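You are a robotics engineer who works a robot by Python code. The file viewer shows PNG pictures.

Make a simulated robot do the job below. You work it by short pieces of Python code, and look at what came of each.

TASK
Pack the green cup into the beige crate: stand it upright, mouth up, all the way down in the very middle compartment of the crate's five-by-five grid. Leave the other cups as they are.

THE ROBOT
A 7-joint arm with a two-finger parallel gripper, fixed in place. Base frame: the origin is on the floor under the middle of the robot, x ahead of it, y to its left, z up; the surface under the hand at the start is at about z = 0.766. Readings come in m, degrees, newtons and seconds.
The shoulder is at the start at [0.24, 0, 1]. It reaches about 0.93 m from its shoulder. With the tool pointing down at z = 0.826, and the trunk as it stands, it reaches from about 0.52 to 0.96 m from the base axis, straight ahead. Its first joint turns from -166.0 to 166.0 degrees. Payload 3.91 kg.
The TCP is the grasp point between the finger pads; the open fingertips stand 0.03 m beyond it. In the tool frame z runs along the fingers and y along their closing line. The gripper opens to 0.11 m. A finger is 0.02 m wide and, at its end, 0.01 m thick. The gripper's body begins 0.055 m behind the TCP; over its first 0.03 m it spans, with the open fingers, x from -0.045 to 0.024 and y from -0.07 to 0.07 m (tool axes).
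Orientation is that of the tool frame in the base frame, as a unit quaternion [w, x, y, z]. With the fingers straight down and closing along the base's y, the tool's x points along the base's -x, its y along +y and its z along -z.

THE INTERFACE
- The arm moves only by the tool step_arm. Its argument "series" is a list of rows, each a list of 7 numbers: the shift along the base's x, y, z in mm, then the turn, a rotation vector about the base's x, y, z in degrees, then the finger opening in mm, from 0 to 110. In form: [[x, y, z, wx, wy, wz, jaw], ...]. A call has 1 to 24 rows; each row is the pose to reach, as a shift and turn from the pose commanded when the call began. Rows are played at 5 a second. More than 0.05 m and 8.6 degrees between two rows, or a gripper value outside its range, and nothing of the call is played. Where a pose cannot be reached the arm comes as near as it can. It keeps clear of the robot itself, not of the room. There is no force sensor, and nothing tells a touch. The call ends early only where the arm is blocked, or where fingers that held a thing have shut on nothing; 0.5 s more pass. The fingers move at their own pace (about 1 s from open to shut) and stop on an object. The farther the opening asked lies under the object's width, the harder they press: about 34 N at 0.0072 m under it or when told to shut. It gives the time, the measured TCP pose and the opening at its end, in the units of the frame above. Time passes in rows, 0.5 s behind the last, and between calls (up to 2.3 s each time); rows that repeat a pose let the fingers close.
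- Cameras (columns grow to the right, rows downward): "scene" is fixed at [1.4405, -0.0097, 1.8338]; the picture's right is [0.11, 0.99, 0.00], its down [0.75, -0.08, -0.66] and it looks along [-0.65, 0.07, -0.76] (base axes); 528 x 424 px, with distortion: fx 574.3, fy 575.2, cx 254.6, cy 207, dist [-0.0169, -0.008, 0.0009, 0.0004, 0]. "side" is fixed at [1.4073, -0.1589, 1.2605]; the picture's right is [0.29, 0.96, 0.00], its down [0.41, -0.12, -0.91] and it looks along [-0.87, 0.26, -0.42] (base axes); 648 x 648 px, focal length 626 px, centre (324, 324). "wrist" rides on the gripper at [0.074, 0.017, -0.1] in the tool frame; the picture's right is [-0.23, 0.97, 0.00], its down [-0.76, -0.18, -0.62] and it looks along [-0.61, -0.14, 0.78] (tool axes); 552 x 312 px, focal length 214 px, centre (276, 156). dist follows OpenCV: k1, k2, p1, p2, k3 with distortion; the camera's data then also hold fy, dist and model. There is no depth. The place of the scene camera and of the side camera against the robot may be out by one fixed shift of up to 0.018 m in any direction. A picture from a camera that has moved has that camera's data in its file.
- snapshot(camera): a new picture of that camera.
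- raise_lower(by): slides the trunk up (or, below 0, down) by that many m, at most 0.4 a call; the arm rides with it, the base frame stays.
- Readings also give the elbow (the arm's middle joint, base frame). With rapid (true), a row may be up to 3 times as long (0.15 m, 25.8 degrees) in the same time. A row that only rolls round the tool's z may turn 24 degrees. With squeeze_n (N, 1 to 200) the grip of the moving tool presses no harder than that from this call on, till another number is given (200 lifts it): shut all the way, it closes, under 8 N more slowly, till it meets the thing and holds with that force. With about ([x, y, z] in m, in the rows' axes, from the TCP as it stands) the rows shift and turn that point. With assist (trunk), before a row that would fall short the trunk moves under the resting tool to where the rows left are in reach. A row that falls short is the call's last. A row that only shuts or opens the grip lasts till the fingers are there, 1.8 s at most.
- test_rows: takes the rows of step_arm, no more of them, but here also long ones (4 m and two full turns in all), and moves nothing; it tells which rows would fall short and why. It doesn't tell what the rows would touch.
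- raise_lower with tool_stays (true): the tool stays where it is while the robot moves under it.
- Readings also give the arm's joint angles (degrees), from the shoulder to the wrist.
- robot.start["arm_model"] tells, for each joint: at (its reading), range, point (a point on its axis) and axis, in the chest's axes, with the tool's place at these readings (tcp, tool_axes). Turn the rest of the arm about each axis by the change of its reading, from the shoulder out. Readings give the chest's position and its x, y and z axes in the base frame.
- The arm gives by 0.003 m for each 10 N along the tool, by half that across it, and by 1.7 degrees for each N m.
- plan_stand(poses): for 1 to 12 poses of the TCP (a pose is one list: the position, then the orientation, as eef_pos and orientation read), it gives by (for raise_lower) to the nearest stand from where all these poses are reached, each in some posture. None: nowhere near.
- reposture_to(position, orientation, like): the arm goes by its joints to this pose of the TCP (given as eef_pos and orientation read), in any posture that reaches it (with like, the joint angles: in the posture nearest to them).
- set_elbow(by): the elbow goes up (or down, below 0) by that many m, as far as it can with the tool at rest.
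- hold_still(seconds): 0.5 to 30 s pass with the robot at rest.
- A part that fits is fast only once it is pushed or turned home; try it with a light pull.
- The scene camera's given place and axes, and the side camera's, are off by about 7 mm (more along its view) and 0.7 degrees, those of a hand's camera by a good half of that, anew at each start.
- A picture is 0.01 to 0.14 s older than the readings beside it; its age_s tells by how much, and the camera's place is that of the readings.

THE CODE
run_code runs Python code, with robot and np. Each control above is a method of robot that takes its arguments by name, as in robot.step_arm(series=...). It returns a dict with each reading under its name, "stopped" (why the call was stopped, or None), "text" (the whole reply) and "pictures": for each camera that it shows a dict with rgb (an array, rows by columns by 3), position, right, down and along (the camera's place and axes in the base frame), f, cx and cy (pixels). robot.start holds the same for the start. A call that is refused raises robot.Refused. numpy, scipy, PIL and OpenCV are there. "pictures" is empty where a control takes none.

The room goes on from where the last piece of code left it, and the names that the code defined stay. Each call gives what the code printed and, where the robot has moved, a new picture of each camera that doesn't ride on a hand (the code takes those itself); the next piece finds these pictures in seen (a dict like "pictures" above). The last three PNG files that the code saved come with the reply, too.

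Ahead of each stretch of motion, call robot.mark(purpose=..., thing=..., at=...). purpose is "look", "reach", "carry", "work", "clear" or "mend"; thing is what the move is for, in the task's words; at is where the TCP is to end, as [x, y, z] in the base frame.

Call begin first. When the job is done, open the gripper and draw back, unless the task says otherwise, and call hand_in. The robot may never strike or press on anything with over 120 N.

Request:
begin()

```text
The code runs in /workdir/runs/start0.
time_s: 0.0
eef_pos: [0.5426, -0.122, 1.1047]
orientation: [0.0, 0.0, 1.0, 0.0]
grip_width: 0.1099
joint angles: [-42.7, 111.4, 51.1, 114.4, 51.6, 112.4, 92.8]
elbow: [0.4985, 0.2019, 1.153]
trunk travel left (down, up): [-0.515, 0.168]
chest position: [0.1399, -0.0006, 0.9977]
chest axes: [[1.0, -0.0002, 0.0], [0.0002, 1.0, 0.0], [0.0, 0.0, 1.0]]
at 0 s; pictures: scene, side
```

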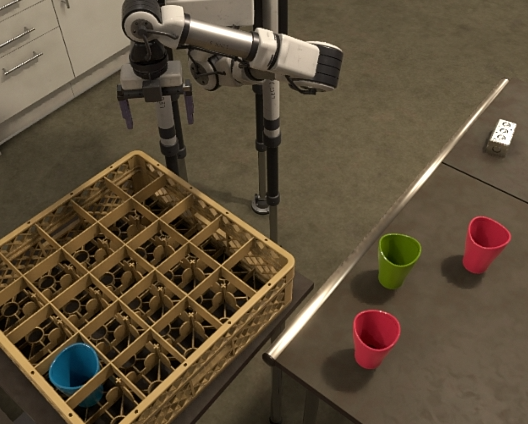

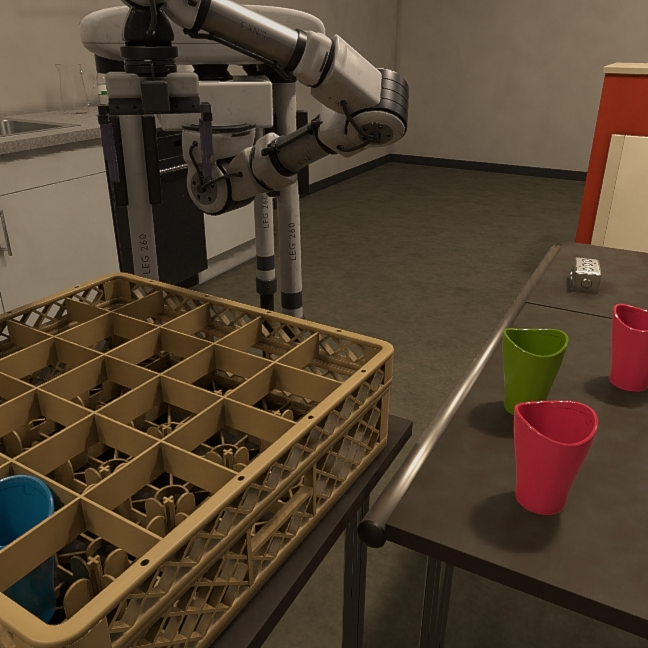

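```python
import cv2
from PIL import Image
s=robot.start
print(s.keys())
print(s['text'])
print(s['arm_model'])
for k,p in s['pictures'].items():
    print(k,{a:b for a,b in p.items() if a!='rgb'})
w=robot.snapshot(camera='wrist')
print(w.keys())
p=w['pictures']['wrist']
print({a:b for a,b in p.items() if a!='rgb'})
Image.fromarray(p['rgb']).resize((1104,624),Image.LANCZOS).save('w.png')
Image.fromarray(s['pictures']['scene']['rgb']).resize((528*3,424*3),Image.LANCZOS).save('sc.png')
Image.fromarray(s['pictures']['side']['rgb']).resize((648*2,648*2),Image.LANCZOS).save('sd.png')
```

```text
dict_keys(['stopped', 'text', 'time_s', 'eef_pos', 'orientation', 'grip_width', 'joint angles', 'elbow', 'trunk travel left (down, up)', 'chest position', 'chest axes', 'pictures', 'arm_model'])
time_s: 0.0
eef_pos: [0.5426, -0.122, 1.1047]
orientation: [0.0, 0.0, 1.0, 0.0]
grip_width: 0.1099
joint angles: [-42.7, 111.4, 51.1, 114.4, 51.6, 112.4, 92.8]
elbow: [0.4985, 0.2019, 1.153]
trunk travel left (down, up): [-0.515, 0.168]
chest position: [0.1399, -0.0006, 0.9977]
chest axes: [[1.0, -0.0002, 0.0], [0.0002, 1.0, 0.0], [0.0, 0.0, 1.0]]
{'at': [-42.68, 111.44, 51.09, 114.39, 51.61, 112.42, 92.75], 'range': [[-164.0, 164.0], [-66.0, 124.0], [-147.0, 147.0], [2.0, 147.0], [-164.0, 164.0], [-115.0, 115.0], [-172.0, 172.0]], 'point': [[0.1, 0.0, 0.1], [0.1, 0.0, 0.0], [0.1739, 0.0681, 0.0395], [0.359, 0.2015, 0.1522], [0.3913, 0.1048, 0.2164], [0.4021, -0.1212, 0.3098], [0.4021, -0.1212, 0.2398]], 'axis': [[0.0, 0.0, -1.0], [0.6779, -0.7352, 0.0], [0.6843, 0.631, 0.3655], [0.6349, -0.2689, -0.7243], [0.0442, -0.9233, 0.3815], [0.9989, 0.0479, 0.0003], [0.0003, -0.0001, -1.0]], 'slides': [False, False, False, False, False, False, False], 'tcp': [0.4022, -0.1213, 0.1048], 'tool_axes': [[-1.0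, 0.0001, -0.0003], [0.0001, 1.0, -0.0001], [0.0003, -0.0001, -1.0]]}
scene {'position': array([ 1.4405, -0.0097,  1.8338]), 'right': array([0.1107, 0.9939, 0.    ]), 'down': array([ 0.7506, -0.0836, -0.6554]), 'along': array([-0.6514,  0.0726, -0.7553]), 'f': 574.3, 'cx': 254.6, 'cy': 207.0, 'fy': 575.2, 'dist': array([-0.0169, -0.008 ,  0.0009,  0.0004,  0.    ]), 'model': 'radial', 'age_s': 0.051}
wrist {'position': array([ 0.4698, -0.1053,  1.204 ]), 'right': array([2.267e-01, 9.740e-01, 4.000e-04]), 'down': array([ 0.7608, -0.1774,  0.6242]), 'along': array([ 0.6081, -0.1412, -0.7812]), 'f': 214.0, 'cx': 276.0, 'cy': 156.0, 'age_s': 0.033}
side {'position': array([ 1.4073, -0.1589,  1.2605]), 'right': array([0.2897, 0.9571, 0.    ]), 'down': array([ 0.4064, -0.123 , -0.9054]), 'along': array([-0.8666,  0.2623, -0.4246]), 'f': 626.4, 'cx': 324.0, 'cy': 324.0, 'age_s': 0.065}
dict_keys(['stopped', 'text', 'taken', 'pictures'])
{'position': array([ 0.4698, -0.1053,  1.204 ]), 'right': array([2.267e-01, 9.740e-01, 4.000e-04]), 'down': array([ 0.7608, -0.1774,  0.6242]), 'along': array([ 0.6081, -0.1412, -0.7812]), 'f': 214.0, 'cx': 276.0, 'cy': 156.0, 'age_s': 0.033}
at 0 s; pictures: w.png, sc.png, sd.png
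```

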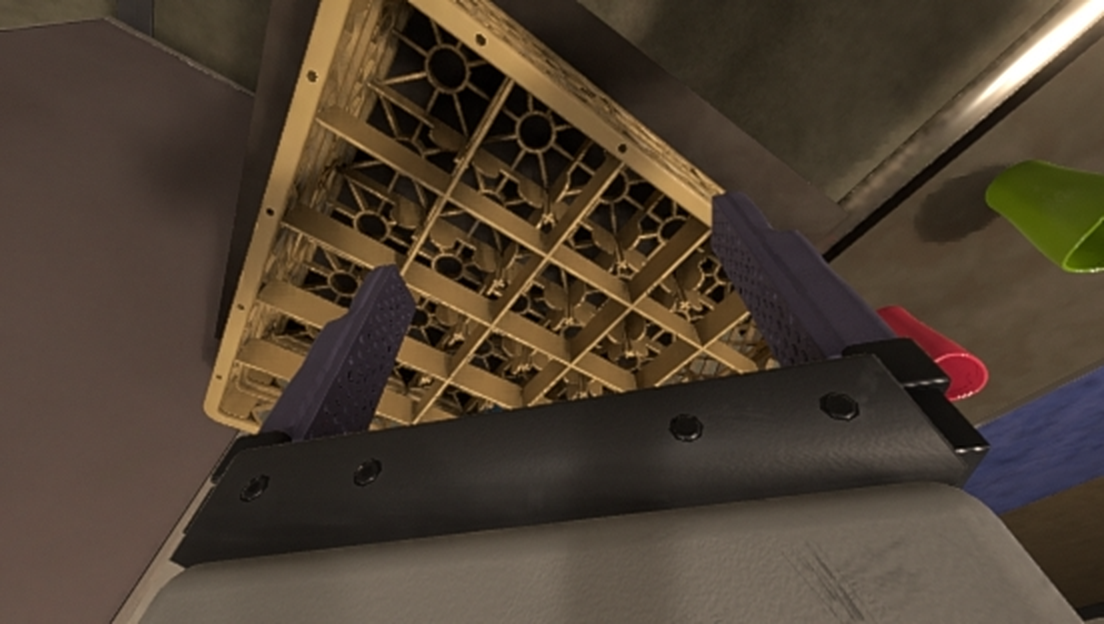

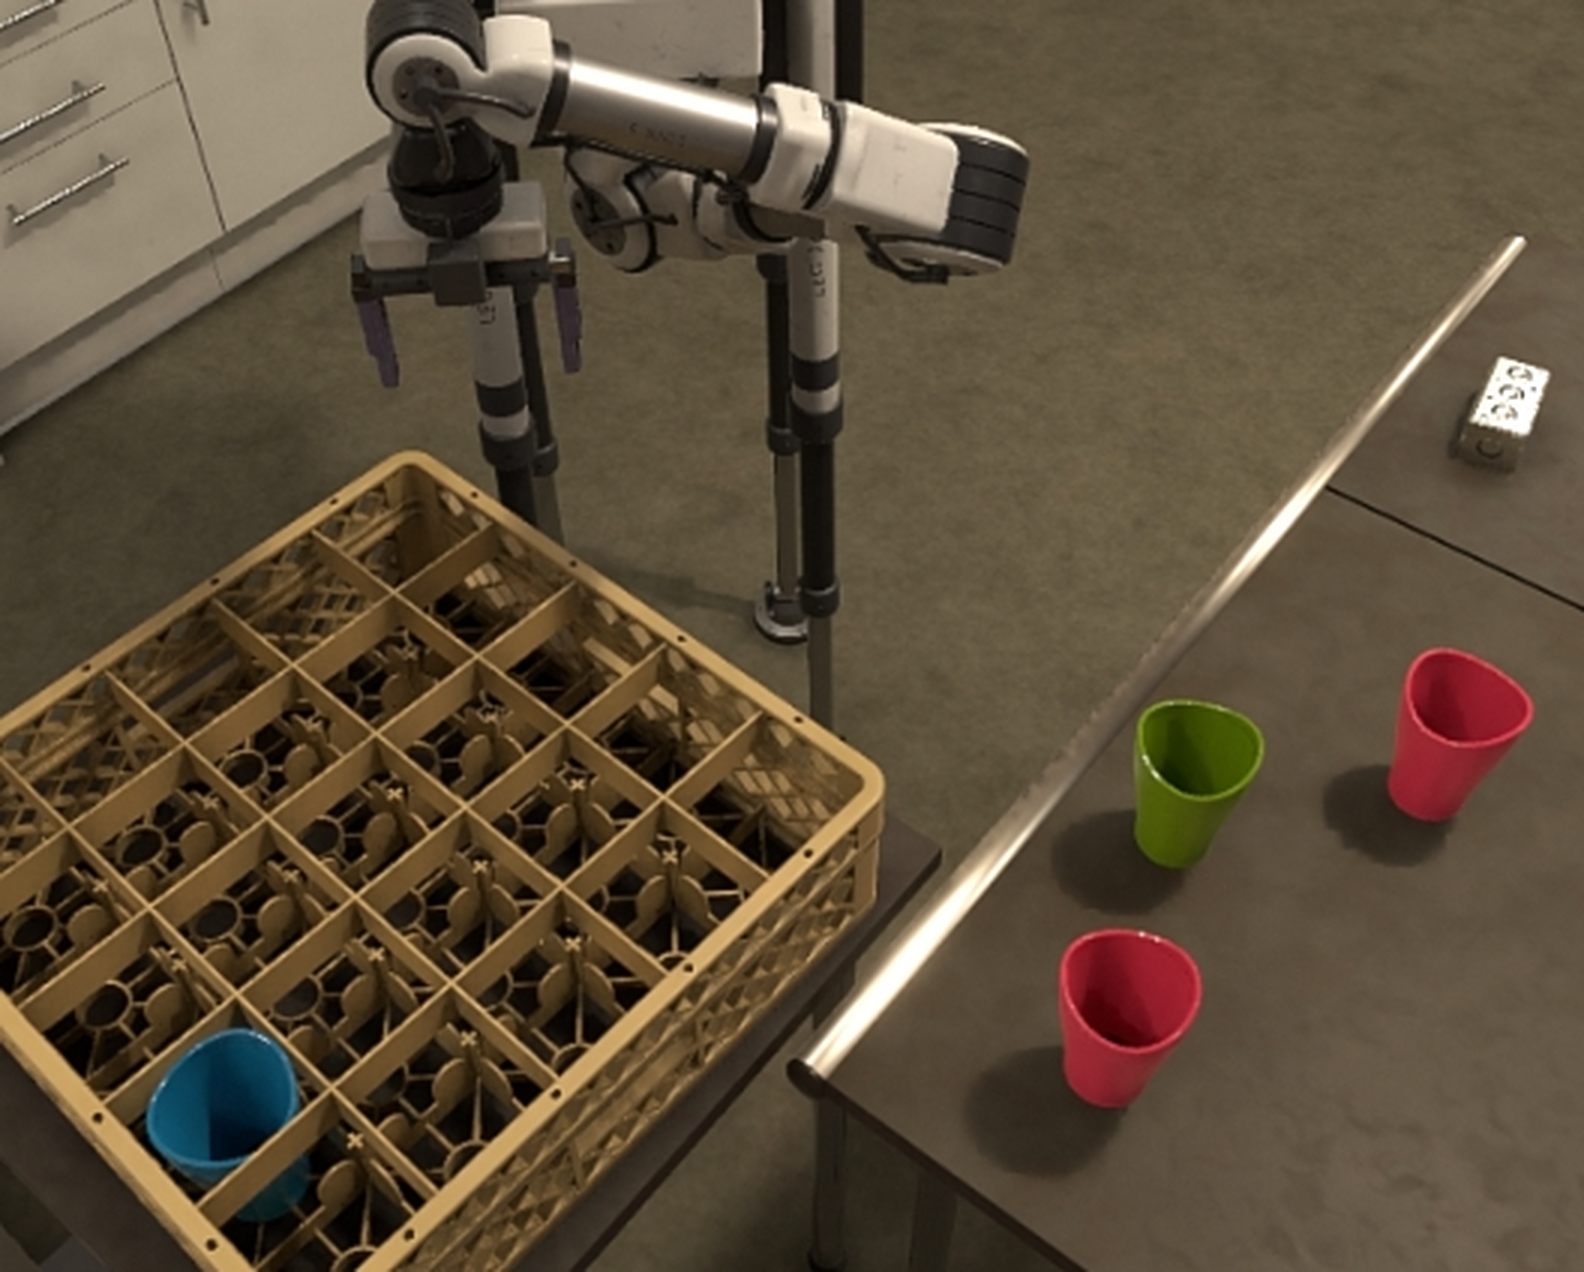

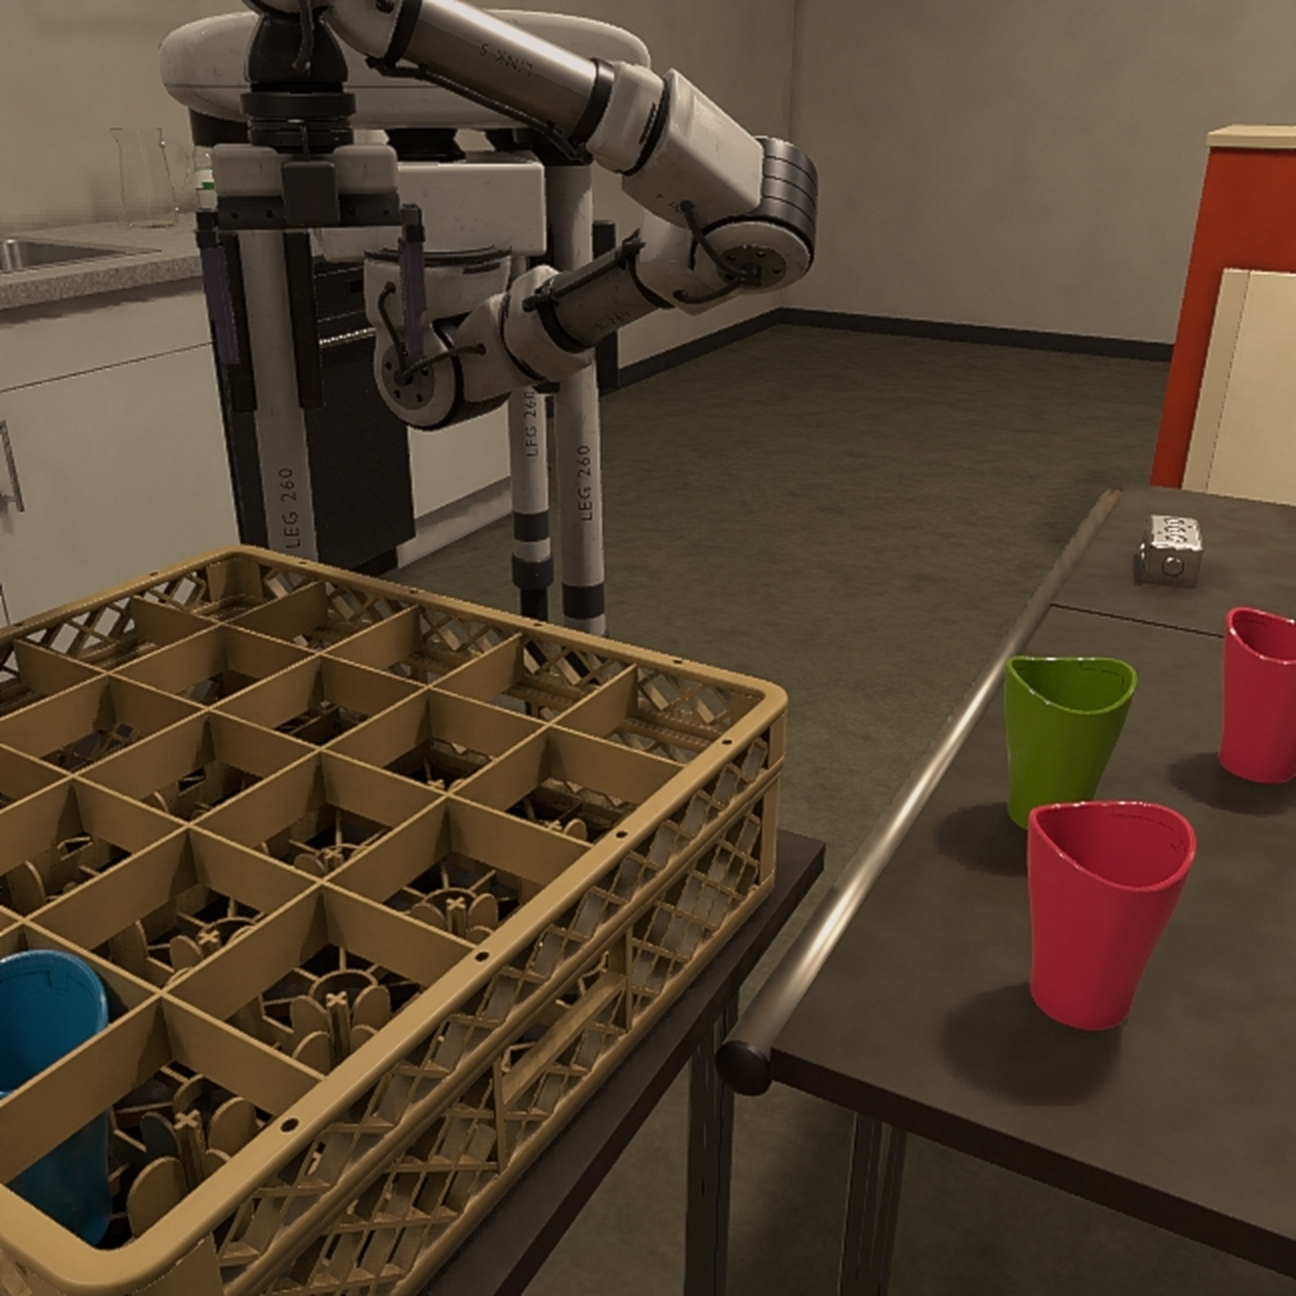

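```python
from PIL import ImageDraw
P0={'scene':s['pictures']['scene'],'side':s['pictures']['side'],'wrist':p}
def avg(cam,n=6):
    ims=[]
    for i in range(n):
        q=robot.snapshot(camera=cam)['pictures'][cam]
        ims.append(q['rgb'].astype(float))
    q=dict(q); q['rgb']=np.clip(np.mean(ims,0)+0.5,0,255).astype(np.uint8)
    return q
for c in P0: P0[c]=avg(c,4)
def crop(pic,x0,y0,x1,y1,k,name,grid=10,gamma=1.0,pts=None):
    a=pic['rgb'][y0:y1,x0:x1].astype(float)/255
    a=(255*a**gamma).astype(np.uint8)
    im=Image.fromarray(a).resize(((x1-x0)*k,(y1-y0)*k),Image.BICUBIC)
    d=ImageDraw.Draw(im)
    if grid:
        for x in range((x0//grid+1)*grid,x1,grid):
            X=(x-x0+0.5)*k; d.line([X,0,X,8],fill=(255,255,0)); d.text((X+2,8),str(x),fill=(255,255,0))
        for y in range((y0//grid+1)*grid,y1,grid):
            Y=(y-y0+0.5)*k; d.line([0,Y,8,Y],fill=(255,255,0)); d.text((10,Y-5),str(y),fill=(255,255,0))
    if pts is not None:
        for q in pts:
            X=(q[0]-x0+0.5)*k;Y=(q[1]-y0+0.5)*k
            col=q[2] if len(q)>2 else (0,255,255)
            d.ellipse([X-1.5,Y-1.5,X+1.5,Y+1.5],fill=col)
    im.save(name); return im
crop(P0['scene'],0,140,310,424,5,'a.png',grid=20)
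crop(P0['side'],0,260,420,648,4,'b.png',grid=20)
crop(P0['wrist'],90,0,410,230,5,'c.png',grid=20)
```

```text
at 0 s; pictures: a.png, b.png, c.png
```

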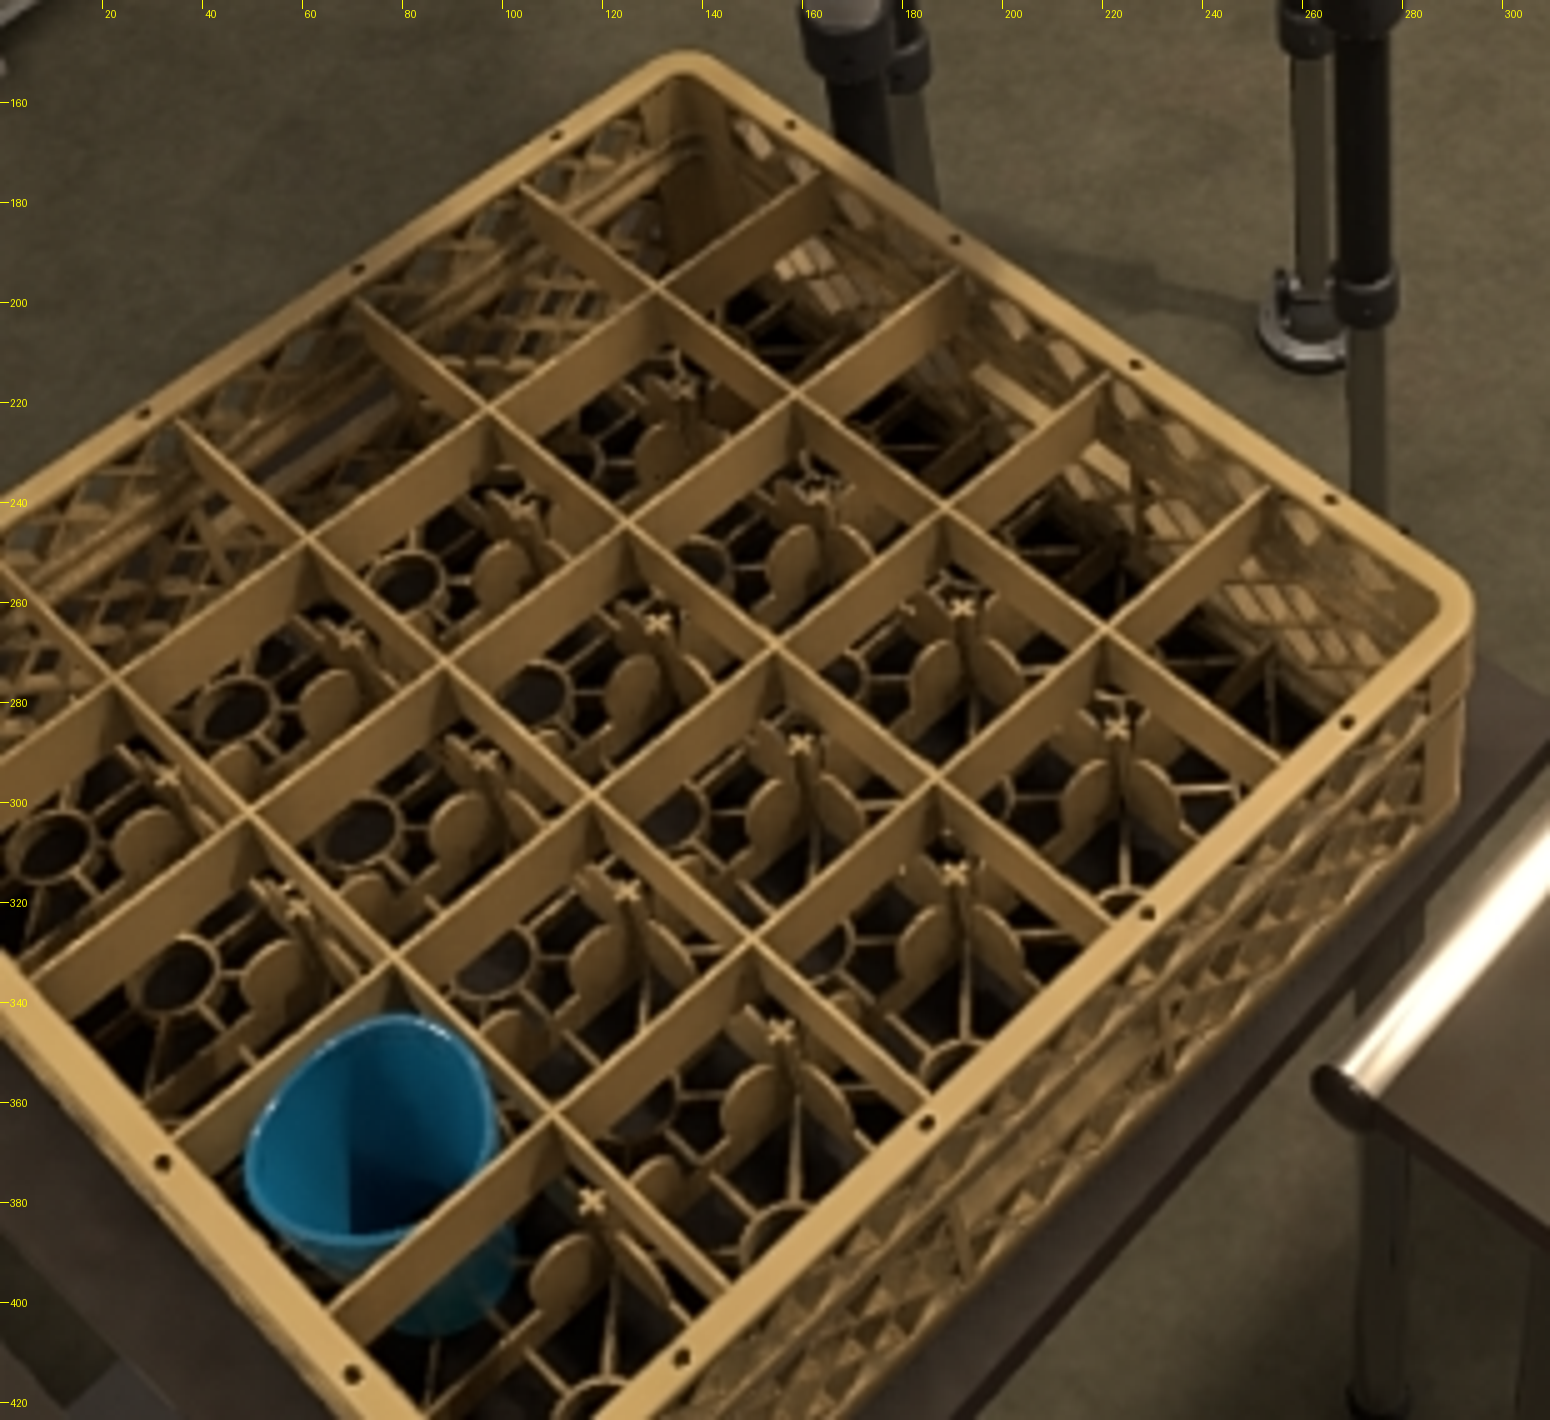

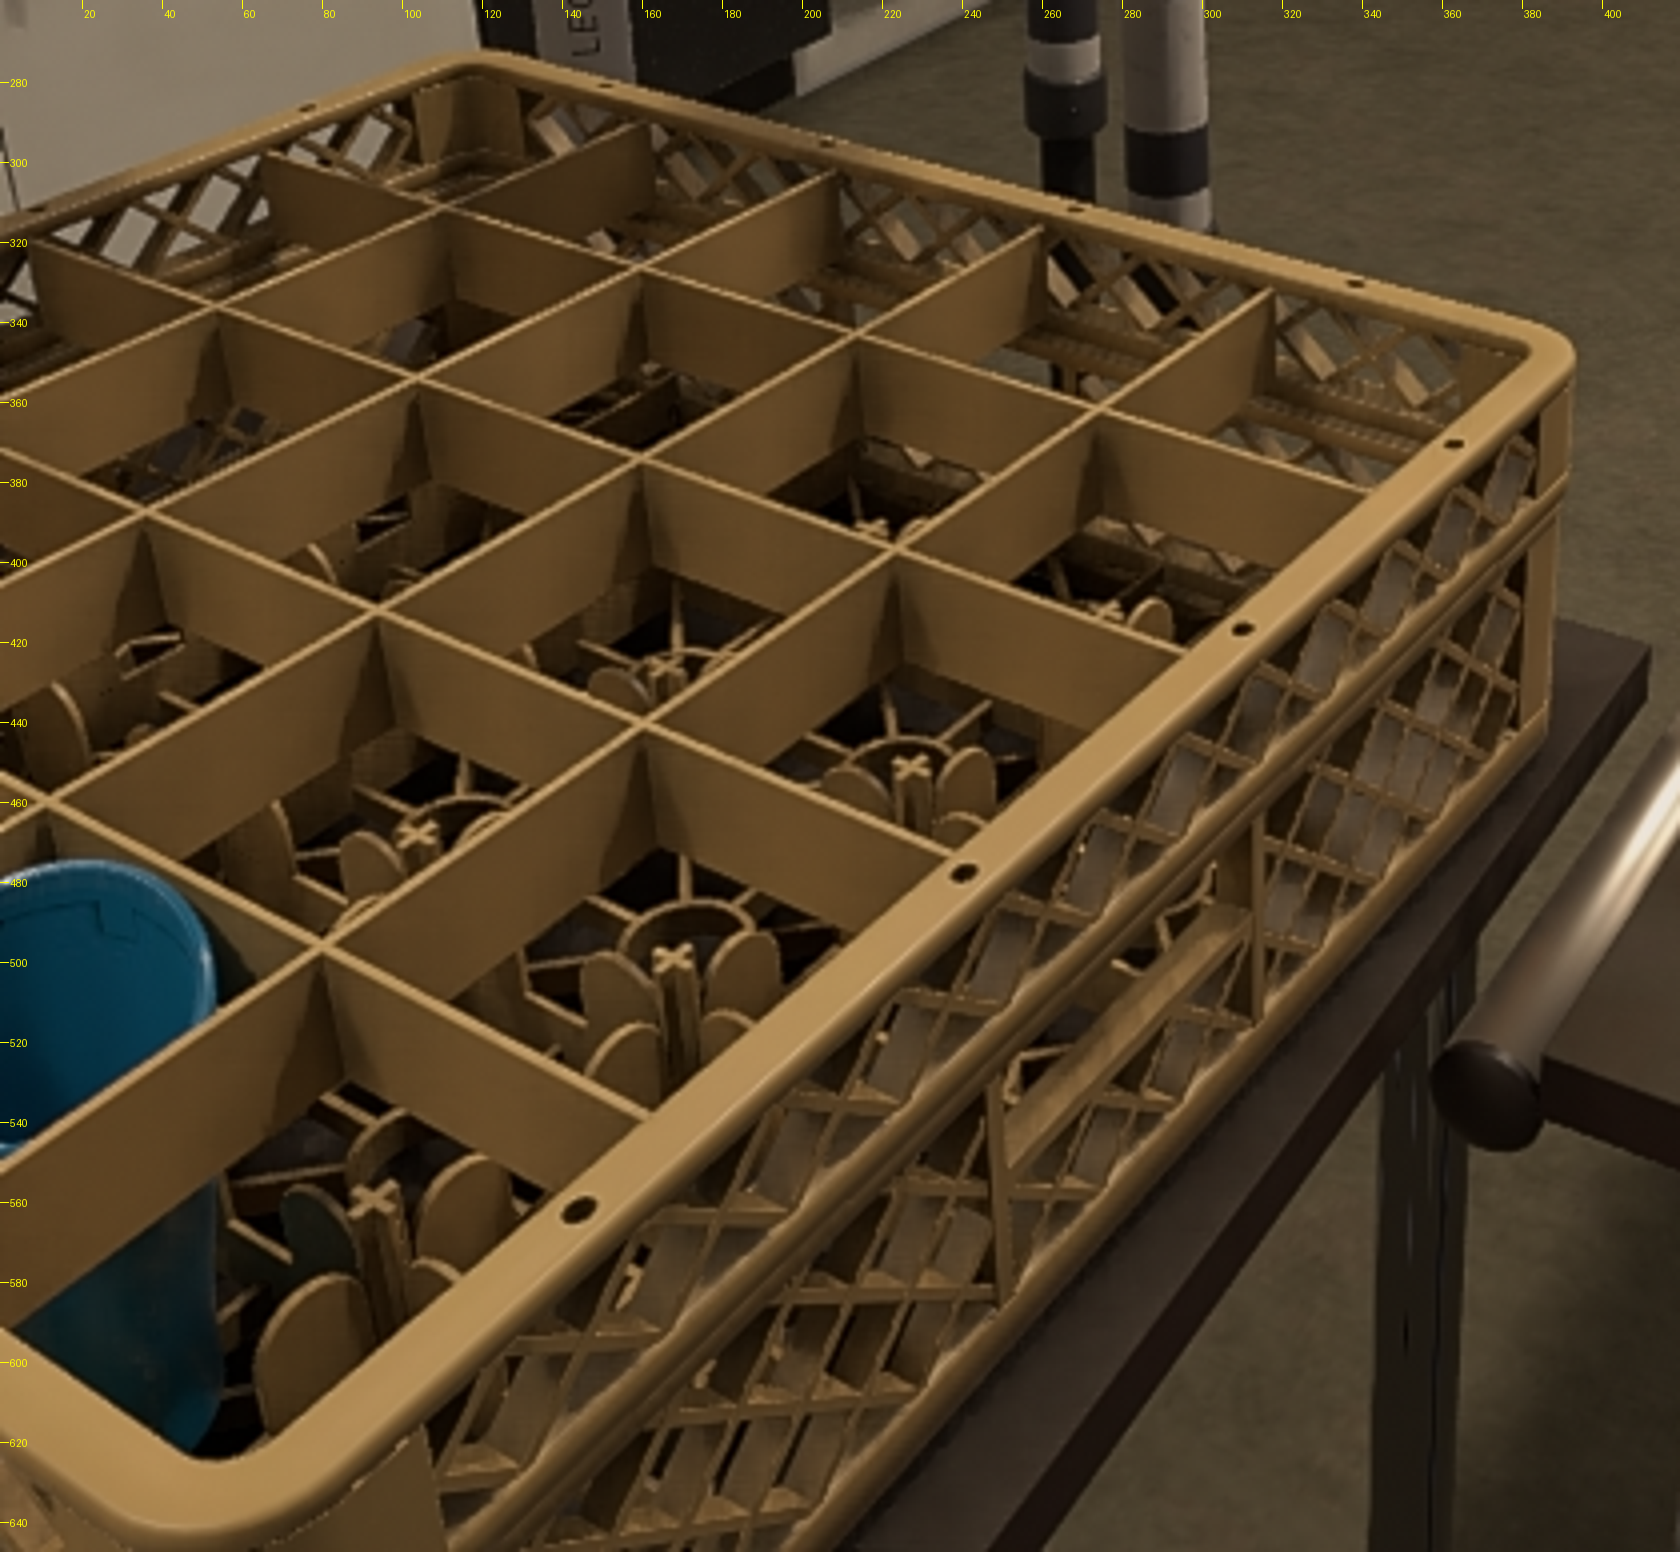

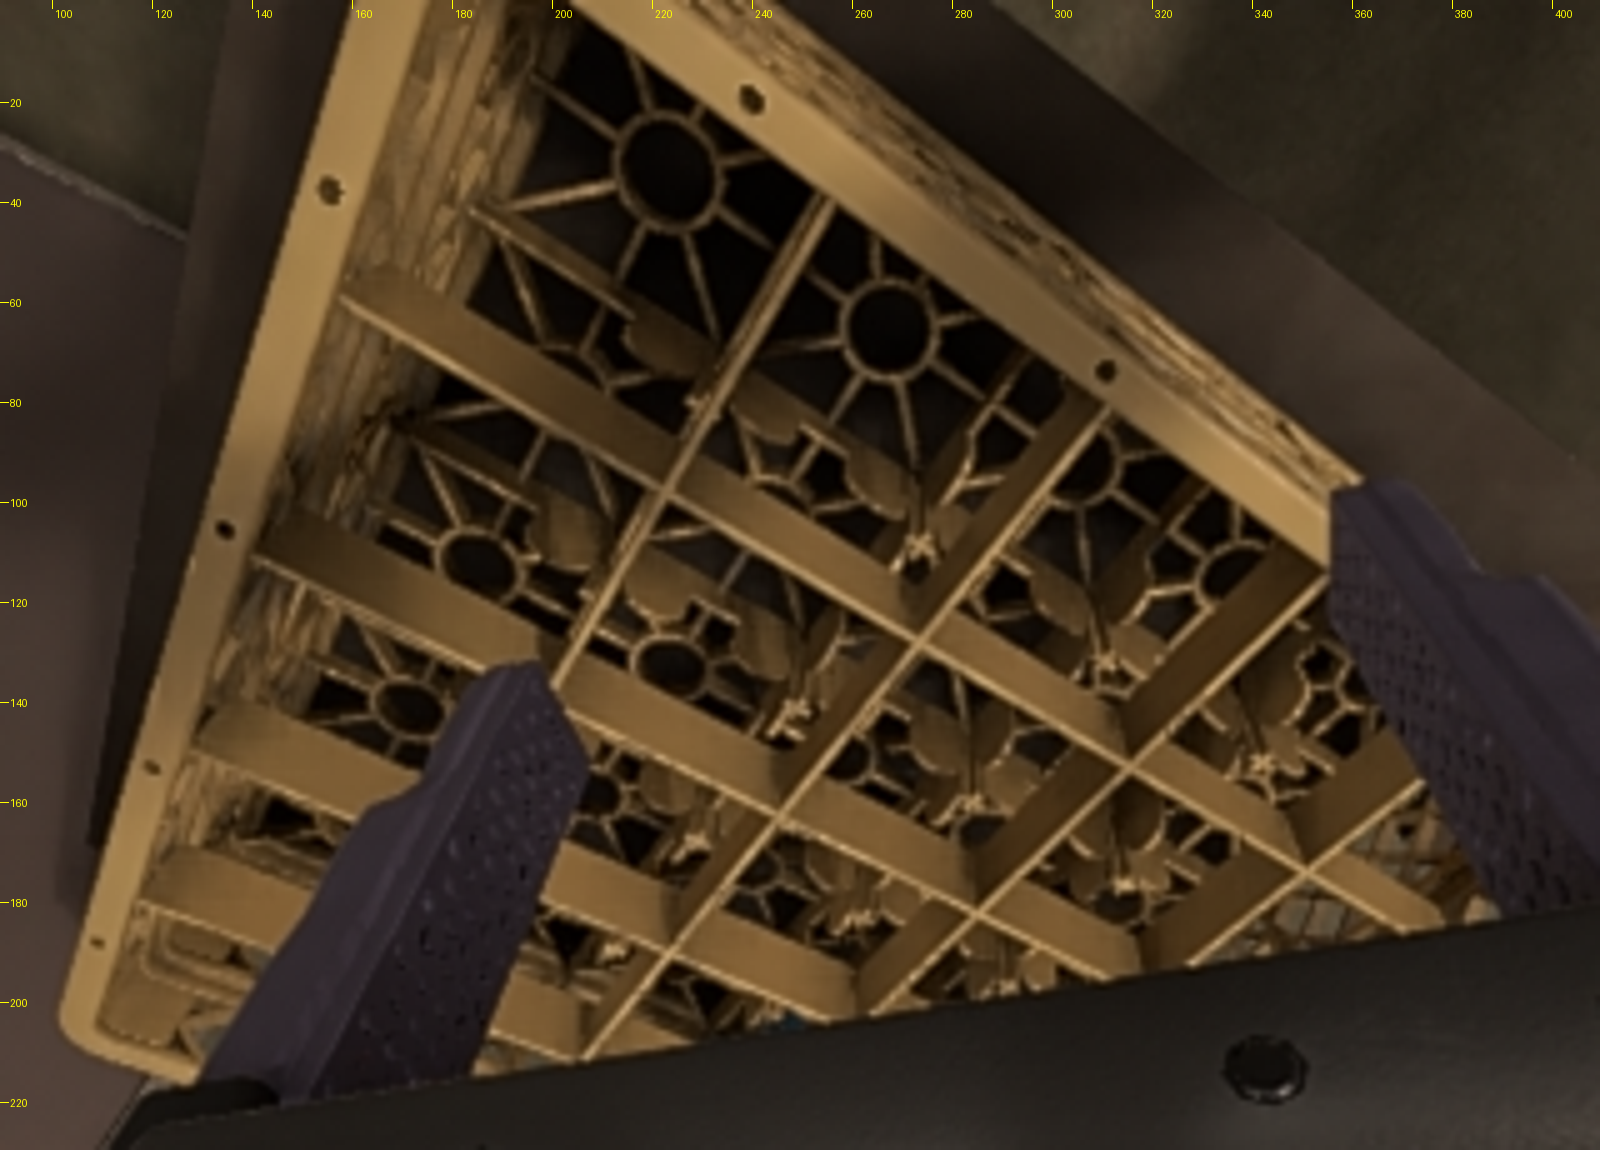

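```python
def hstack(ims,name):
    W=sum(i.width for i in ims);H=max(i.height for i in ims)
    o=Image.new('RGB',(W,H));x=0
    for i in ims:o.paste(i,(x,0));x+=i.width
    o.save(name)
hstack([crop(P0['scene'],105,50,205,140,8,'t.png',gamma=0.6),crop(P0['side'],90,60,225,195,6,'t.png',gamma=0.6)],'a.png')
hstack([crop(P0['scene'],365,220,435,300,10,'t.png',gamma=0.8),crop(P0['side'],490,315,580,425,8,'t.png',gamma=0.8)],'b.png')
crop(P0['wrist'],420,60,552,210,8,'c.png',gamma=0.8)
```

```text
at 0 s; pictures: t.png, b.png, c.png
```

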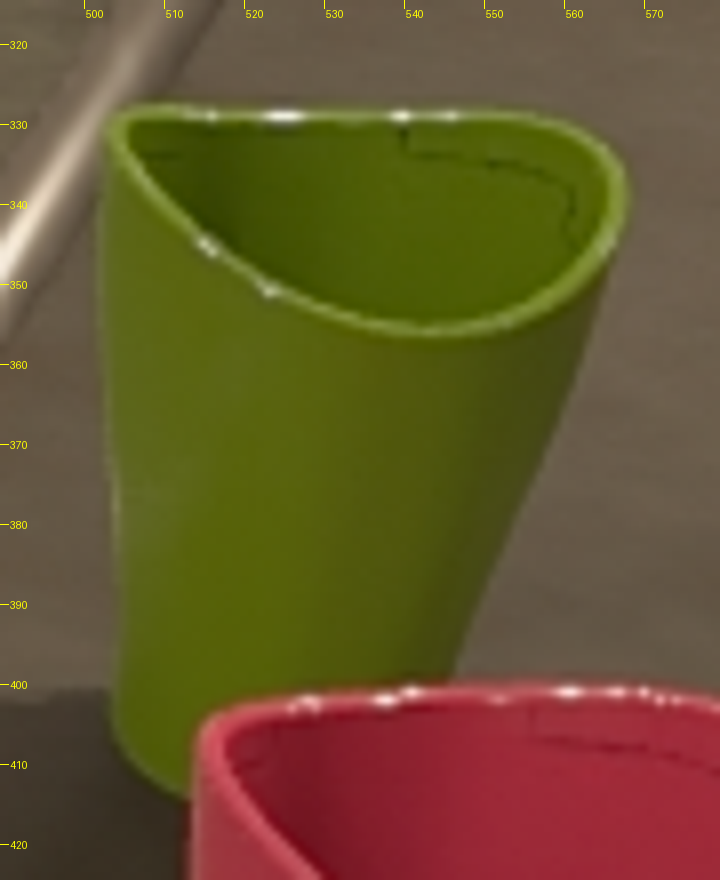

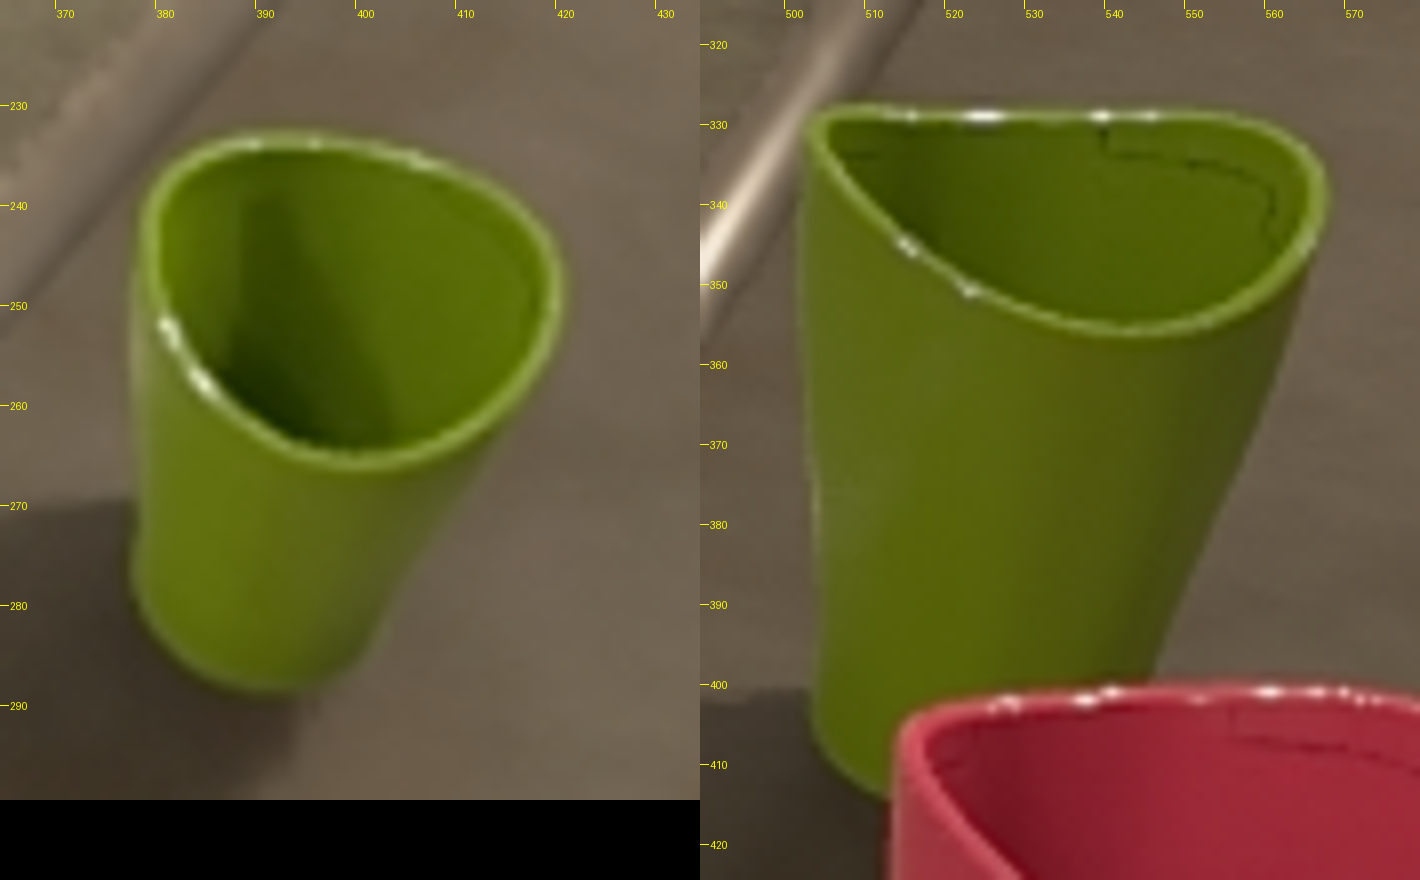

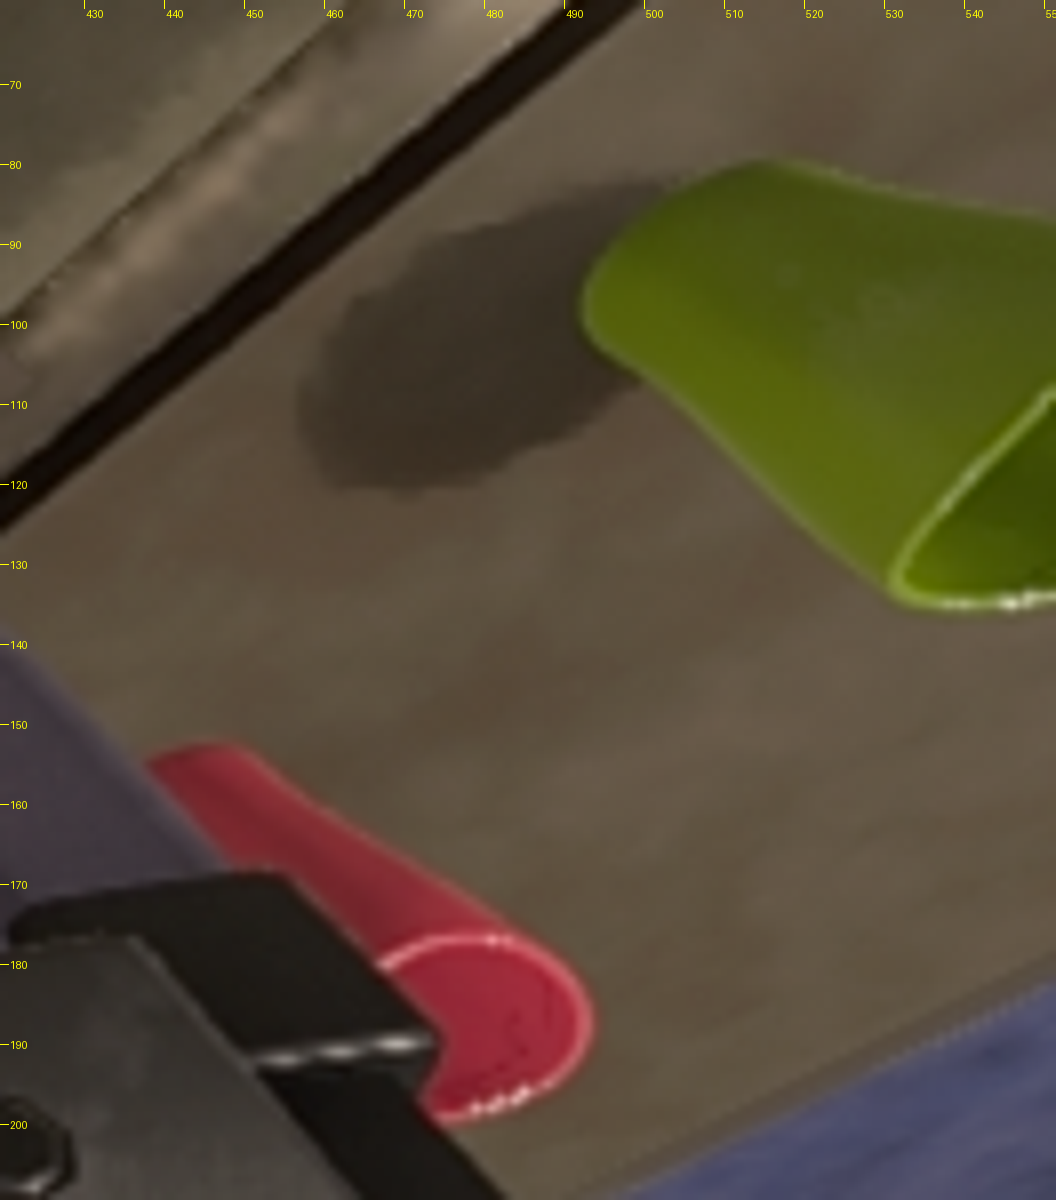

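View /workdir/runs/start0/a.png

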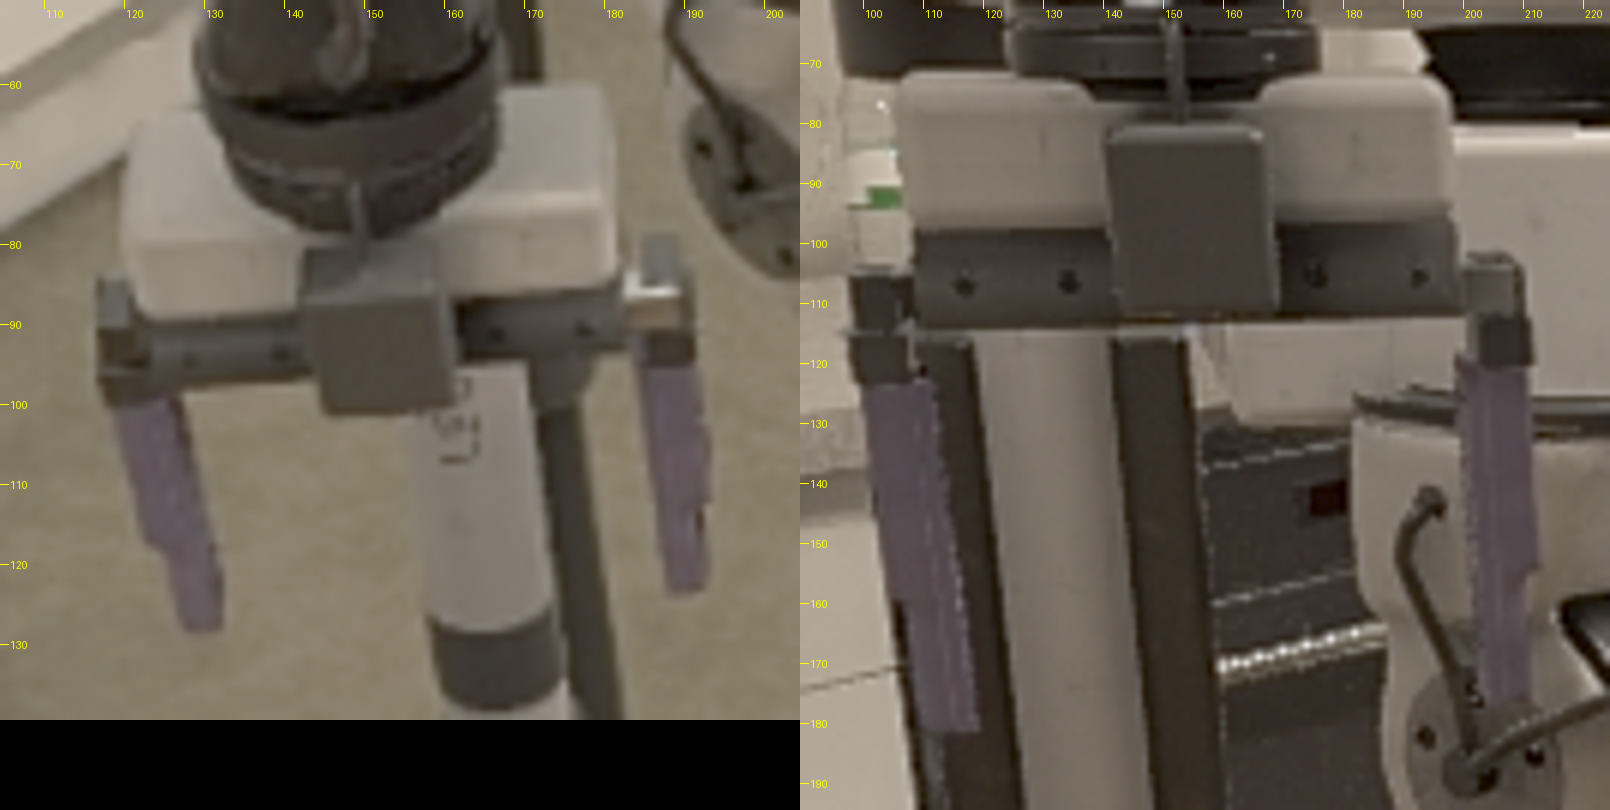

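```python
from scipy.spatial.transform import Rotation as Rot
from scipy.optimize import least_squares
def proj(pic,X,d=None):
    X=np.atleast_2d(X)
    R=np.array([pic['right'],pic['down'],pic['along']]); c=np.array(pic['position'],float)
    Y=(X-c)@R.T
    if d is not None:   # correction in the camera's own axes
        Y=Rot.from_rotvec(d[3:6]).inv().apply(Y-d[:3])
    x=Y[:,0]/Y[:,2];y=Y[:,1]/Y[:,2]
    if 'dist' in pic:
        k1,k2,p1,p2,k3=pic['dist'];r2=x*x+y*y;f=1+k1*r2+k2*r2*r2+k3*r2**3
        x,y=x*f+2*p1*x*y+p2*(r2+2*x*x),y*f+p1*(r2+2*y*y)+2*p2*x*y
    return np.c_[pic['f']*x+pic['cx']-0.5,pic.get('fy',pic['f'])*y+pic['cy']-0.5]
def cv(dic,x0,y0,k): return {a:np.array([b[0]/k-0.5+x0,b[1]/k-0.5+y0]) for a,b in dic.items()}
oS=cv({(1,1):(657,289),(2,1):(796,393),(3,1):(945,507),(4,1):(1106,629),(1,2):(489,408),(2,2):(627,522),(3,2):(776,645),(4,2):(937,777),(1,3):(309,538),(2,3):(445,661),(3,3):(592,794),(4,3):(752,938),(1,4):(116,678),(2,4):(249,811),(3,4):(394,956),(4,4):(553,1113),
 'H1':(790,125),'H2':(955,240),'H3':(1135,365),'H4':(1331,499),'G1':(556,135),'G2':(358,269),'G3':(143,413),'K1':(1347,722),'K2':(1147,913),'K3':(927,1123),'K4':(682,1357),
 (2,1,0):(817,495),(3,1,0):(961,607),(4,1,0):(1116,727),(2,2,0):(657,622),(3,2,0):(801,743),(4,2,0):(955,874),(1,3,0):(351,637),(2,3,0):(484,760),(3,3,0):(626,890),(4,3,0):(780,1030),(1,4,0):(167,776),(2,4,0):(297,906),(4,4,0):(592,1200)},0,140,5)
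oD=cv({(1,1):(443,206),(2,1):(640,267),(3,1):(857,335),(4,1):(1097,409),(1,2):(216,307),(2,2):(416,378),(3,2):(641,458),(4,2):(895,548),(2,3):(146,512),(3,3):(378,611),(4,3):(644,724),(3,4):(48,801),(4,4):(323,948),
 'H1':(606,86),'H2':(827,144),'H3':(1075,209),'H4':(1355,284),'G1':(307,108),'G2':(37,210),'K1':(1454,444),'K2':(1243,629),'K3':(963,873),'K4':(580,1210),
 (4,2,0):(911,766),(4,3,0):(673,958),(4,4,0):(373,1198),(3,3,0):(417,833),(3,2,0):(665,668)},0,260,4)
oW=cv({(1,1):(667,491),(2,1):(920,641),(3,1):(1130,767),(4,1):(1307,871),(2,2):(779,815),(3,2):(977,913),(2,3):(671,951),(2,4):(583,1060),
 'H1':(752,100),'H2':(1106,371),'G1':(330,190),'G2':(225,529),'G3':(152,767),
 (2,1,0):(920,546),(3,1,0):(1106,661),(4,1,0):(1262,763),(2,2,0):(797,708),(3,2,0):(971,803),(4,2,0):(1126,885)},90,0,5)
free=['H1','H2','H3','H4','G1','G2','G3','K1','K2','K3','K4']
known=[('scene',[0.5486,-0.182,1.0747],(129.75,128.5),1.5),('scene',[0.5486,-0.062,1.0747],(190.25,123.9),1.5),('side',[0.5486,-0.182,1.0747],(114.5,181.5),1.5),('side',[0.5486,-0.062,1.0747],(207.3,178.2),1.5)]
views=[('scene',P0['scene'],oS),('side',P0['side'],oD),('wrist',P0['wrist'],oW)]
def gridpt(g,i,j,z):
    u=np.array([np.cos(g[2]),np.sin(g[2])]);v=np.array([np.sin(g[2]),-np.cos(g[2])])
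    return np.r_[g[:2]+(i-2.5)*g[3]*u+(j-2.5)*g[4]*v,z]
def unpack(x):
    D={'scene':x[0:6].copy(),'side':x[6:12].copy(),'wrist':x[12:18].copy()}
    sh=x[18:21]
    for c in('scene','side'):
        R=np.array([P0[c]['right'],P0[c]['down'],P0[c]['along']]);D[c][:3]+=R@sh
    return D,x[21:29],x[29:].reshape(-1,2)
def res(x,ret=False):
    D,g,F=unpack(x);r=[]
    for c,pic,o in views:
        X=[]
        for k in o:
            if isinstance(k,str):X.append(np.r_[F[free.index(k)],g[7]])
            else:X.append(gridpt(g,k[0],k[1],g[5] if len(k)==2 else g[6]))
        e=proj(pic,np.array(X),D[c])-np.array(list(o.values()))
        if ret:print(c,np.sqrt((e**2).mean()),np.abs(e).max())
        r+=list(e.ravel()/0.4)
    for c,X,uv,sg in known:
        e=proj(P0[c],np.array(X),D[c])[0]-uv
        if ret:print(c,e)
        r+=list(e/sg)
    sg=np.r_[[.004,.004,.006],[np.radians(.45)]*3]
    r+=list(x[0:6]/sg)+list(x[6:12]/sg)+list(x[12:18]/(sg*.55))+list(x[18:21]/.008)
    return np.array(r)
x0=np.r_[np.zeros(21),[.78,-.18,np.radians(50),.09,.09,.89,.83,.9],np.tile([.7,-.1],11)]
sol=least_squares(res,x0,x_scale=0.01);xB=sol.x
res(xB,True);D,g,F=unpack(xB)
np.set_printoptions(precision=4,suppress=True)
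C=np.linalg.inv(sol.jac.T@sol.jac);sd=np.sqrt(np.diag(C))
print(D,xB[18:21]);print(g,np.degrees(g[2]),sd[21:29]);print(F)
```

```text
scene 0.12271078241306552 0.36422179588562287
side 0.15696288919639 0.4660070176611839
wrist 0.17802647277004974 0.5645440600716825
scene [ 0.46294158 -0.55904849]
scene [ 0.23442887 -0.78511333]
side [0.34403665 0.8891886 ]
side [ 0.13105767 -0.75095087]
{'scene': array([-0.0051,  0.0082,  0.0054,  0.0074, -0.0165,  0.004 ]), 'side': array([ 0.0022,  0.0082,  0.0005,  0.0047,  0.0005, -0.0069]), 'wrist': array([ 0.0015, -0.0004, -0.0041, -0.0054, -0.0001,  0.0024])} [ 0.0029 -0.0019 -0.0072]
[ 0.7713 -0.2194  0.7319  0.091   0.0911  0.9069  0.8379  0.9128] 41.93648753123326 [0.0024 0.0014 0.0034 0.0006 0.0006 0.0018 0.0022 0.0018]
[[ 0.4906 -0.1508]
 [ 0.5714 -0.0782]
 [ 0.652  -0.0053]
 [ 0.7327  0.0677]
 [ 0.4846 -0.2571]
 [ 0.5575 -0.3383]
 [ 0.6304 -0.4198]
 [ 0.8393  0.0619]
 [ 0.9123 -0.0194]
 [ 0.985  -0.1008]
 [ 1.0579 -0.1817]]
at 0 s; pictures: none, as the robot has not moved
```

```python
def L(l,x0,y0,k,dx=0): return np.array([[(a-dx)/k-0.5+x0,b/k-0.5+y0] for a,b in l])
rimS=L([(150,230),(160,190),(200,157),(255,143),(315,143),(415,160),(490,192),(540,240),(555,290),(540,350),(490,415),(430,450),(360,463),(290,448),(240,420),(203,382),(168,325),(153,275)],365,220,10)
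rimD=L([(817,130),(835,113),(910,116),(985,116),(1100,116),(1200,118),(1270,135),(1310,170),(1320,200),(1305,245),(1260,295),(1200,322),(1130,331),(1050,320),(970,290),(907,245),(860,200),(830,160)],490,315,8,700)
rimW=L([(1050,393),(1000,445),(945,505),(905,560),(897,585),(915,600),(960,604),(1015,602),(1050,597)],420,60,8)
def rim3(q,n=360):
    t=np.linspace(0,2*np.pi,n,endpoint=False)
    r=q[3]+q[6]*np.cos(2*t)+q[7]*np.sin(2*t)
    z=q[2]+q[4]*np.cos(2*t)+q[5]*np.sin(2*t)+q[8]*np.cos(t)+q[9]*np.sin(t)
    return np.c_[q[0]+r*np.cos(t),q[1]+r*np.sin(t),z]
def cdist(U,pts):
    A=U;B=np.roll(U,-1,0);out=[]
    for q in pts:
        t=np.clip(((q-A)*(B-A)).sum(1)/((B-A)**2).sum(1),0,1);E=q-(A+t[:,None]*(B-A));d=np.hypot(*E.T);i=d.argmin()
        out.append(d[i]*np.sign((B-A)[i,0]*E[i,1]-(B-A)[i,1]*E[i,0]))
    return np.array(out)
def rr(q):
    X=rim3(q)
    return np.r_[cdist(proj(P0['scene'],X,D['scene'])+q[10:12],rimS)/.3,cdist(proj(P0['side'],X,D['side'])+q[12:14],rimD)/.3,cdist(proj(P0['wrist'],X,D['wrist'])+q[14:16],rimW)/.3,q[10:16]/.7]
so=least_squares(rr,np.r_[.75,.35,.88,.04,np.zeros(12)],x_scale=np.r_[[.01]*10,[1]*6]);qG=so.x
print(qG,np.abs(so.fun).max()*.3,np.sqrt(np.diag(np.linalg.inv(so.jac.T@so.jac))))
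print('z amp',np.hypot(qG[4],qG[5]),np.degrees(np.arctan2(qG[5],qG[4]))/2,'r amp',np.hypot(qG[6],qG[7]),np.degrees(np.arctan2(qG[7],qG[6]))/2)
def circ(c,r,z,n=60):
    t=np.linspace(0,2*np.pi,n,endpoint=False);return np.c_[c[0]+r*np.cos(t),c[1]+r*np.sin(t),np.full(n,z)]
X=np.r_[rim3(qG,60),circ(qG,.028,.766)]
hstack([crop(P0['scene'],365,220,435,300,8,'t.png',gamma=0.8,pts=proj(P0['scene'],X,D['scene'])),crop(P0['side'],490,315,580,425,6,'t.png',gamma=0.8,pts=proj(P0['side'],X,D['side'])),crop(P0['wrist'],480,70,552,145,8,'t.png',gamma=0.8,pts=proj(P0['wrist'],X,D['wrist']))],'a.png')
hstack([crop(P0['scene'],30,325,125,420,8,'t.png',gamma=0.7),crop(P0['side'],0,460,100,640,5,'t.png',gamma=0.7)],'b.png')
import os;os.remove('t.png')
```

```text
[ 0.7583  0.3412  0.8763  0.0413 -0.0049  0.0033  0.0002 -0.0002  0.0001
 -0.0001  0.2617 -0.4449  0.4073 -0.4132 -0.6359 -0.0845] 0.45962105877361425 [0.001  0.0009 0.001  0.0003 0.0002 0.0002 0.0003 0.0003 0.0003 0.0003
 0.367  0.3614 0.5422 0.5301 0.5175 0.6344]
z amp 0.005939230745532791 72.90100785736344 r amp 0.0003197000194163043 -19.640083674774278
at 0 s; pictures: a.png, b.png
```

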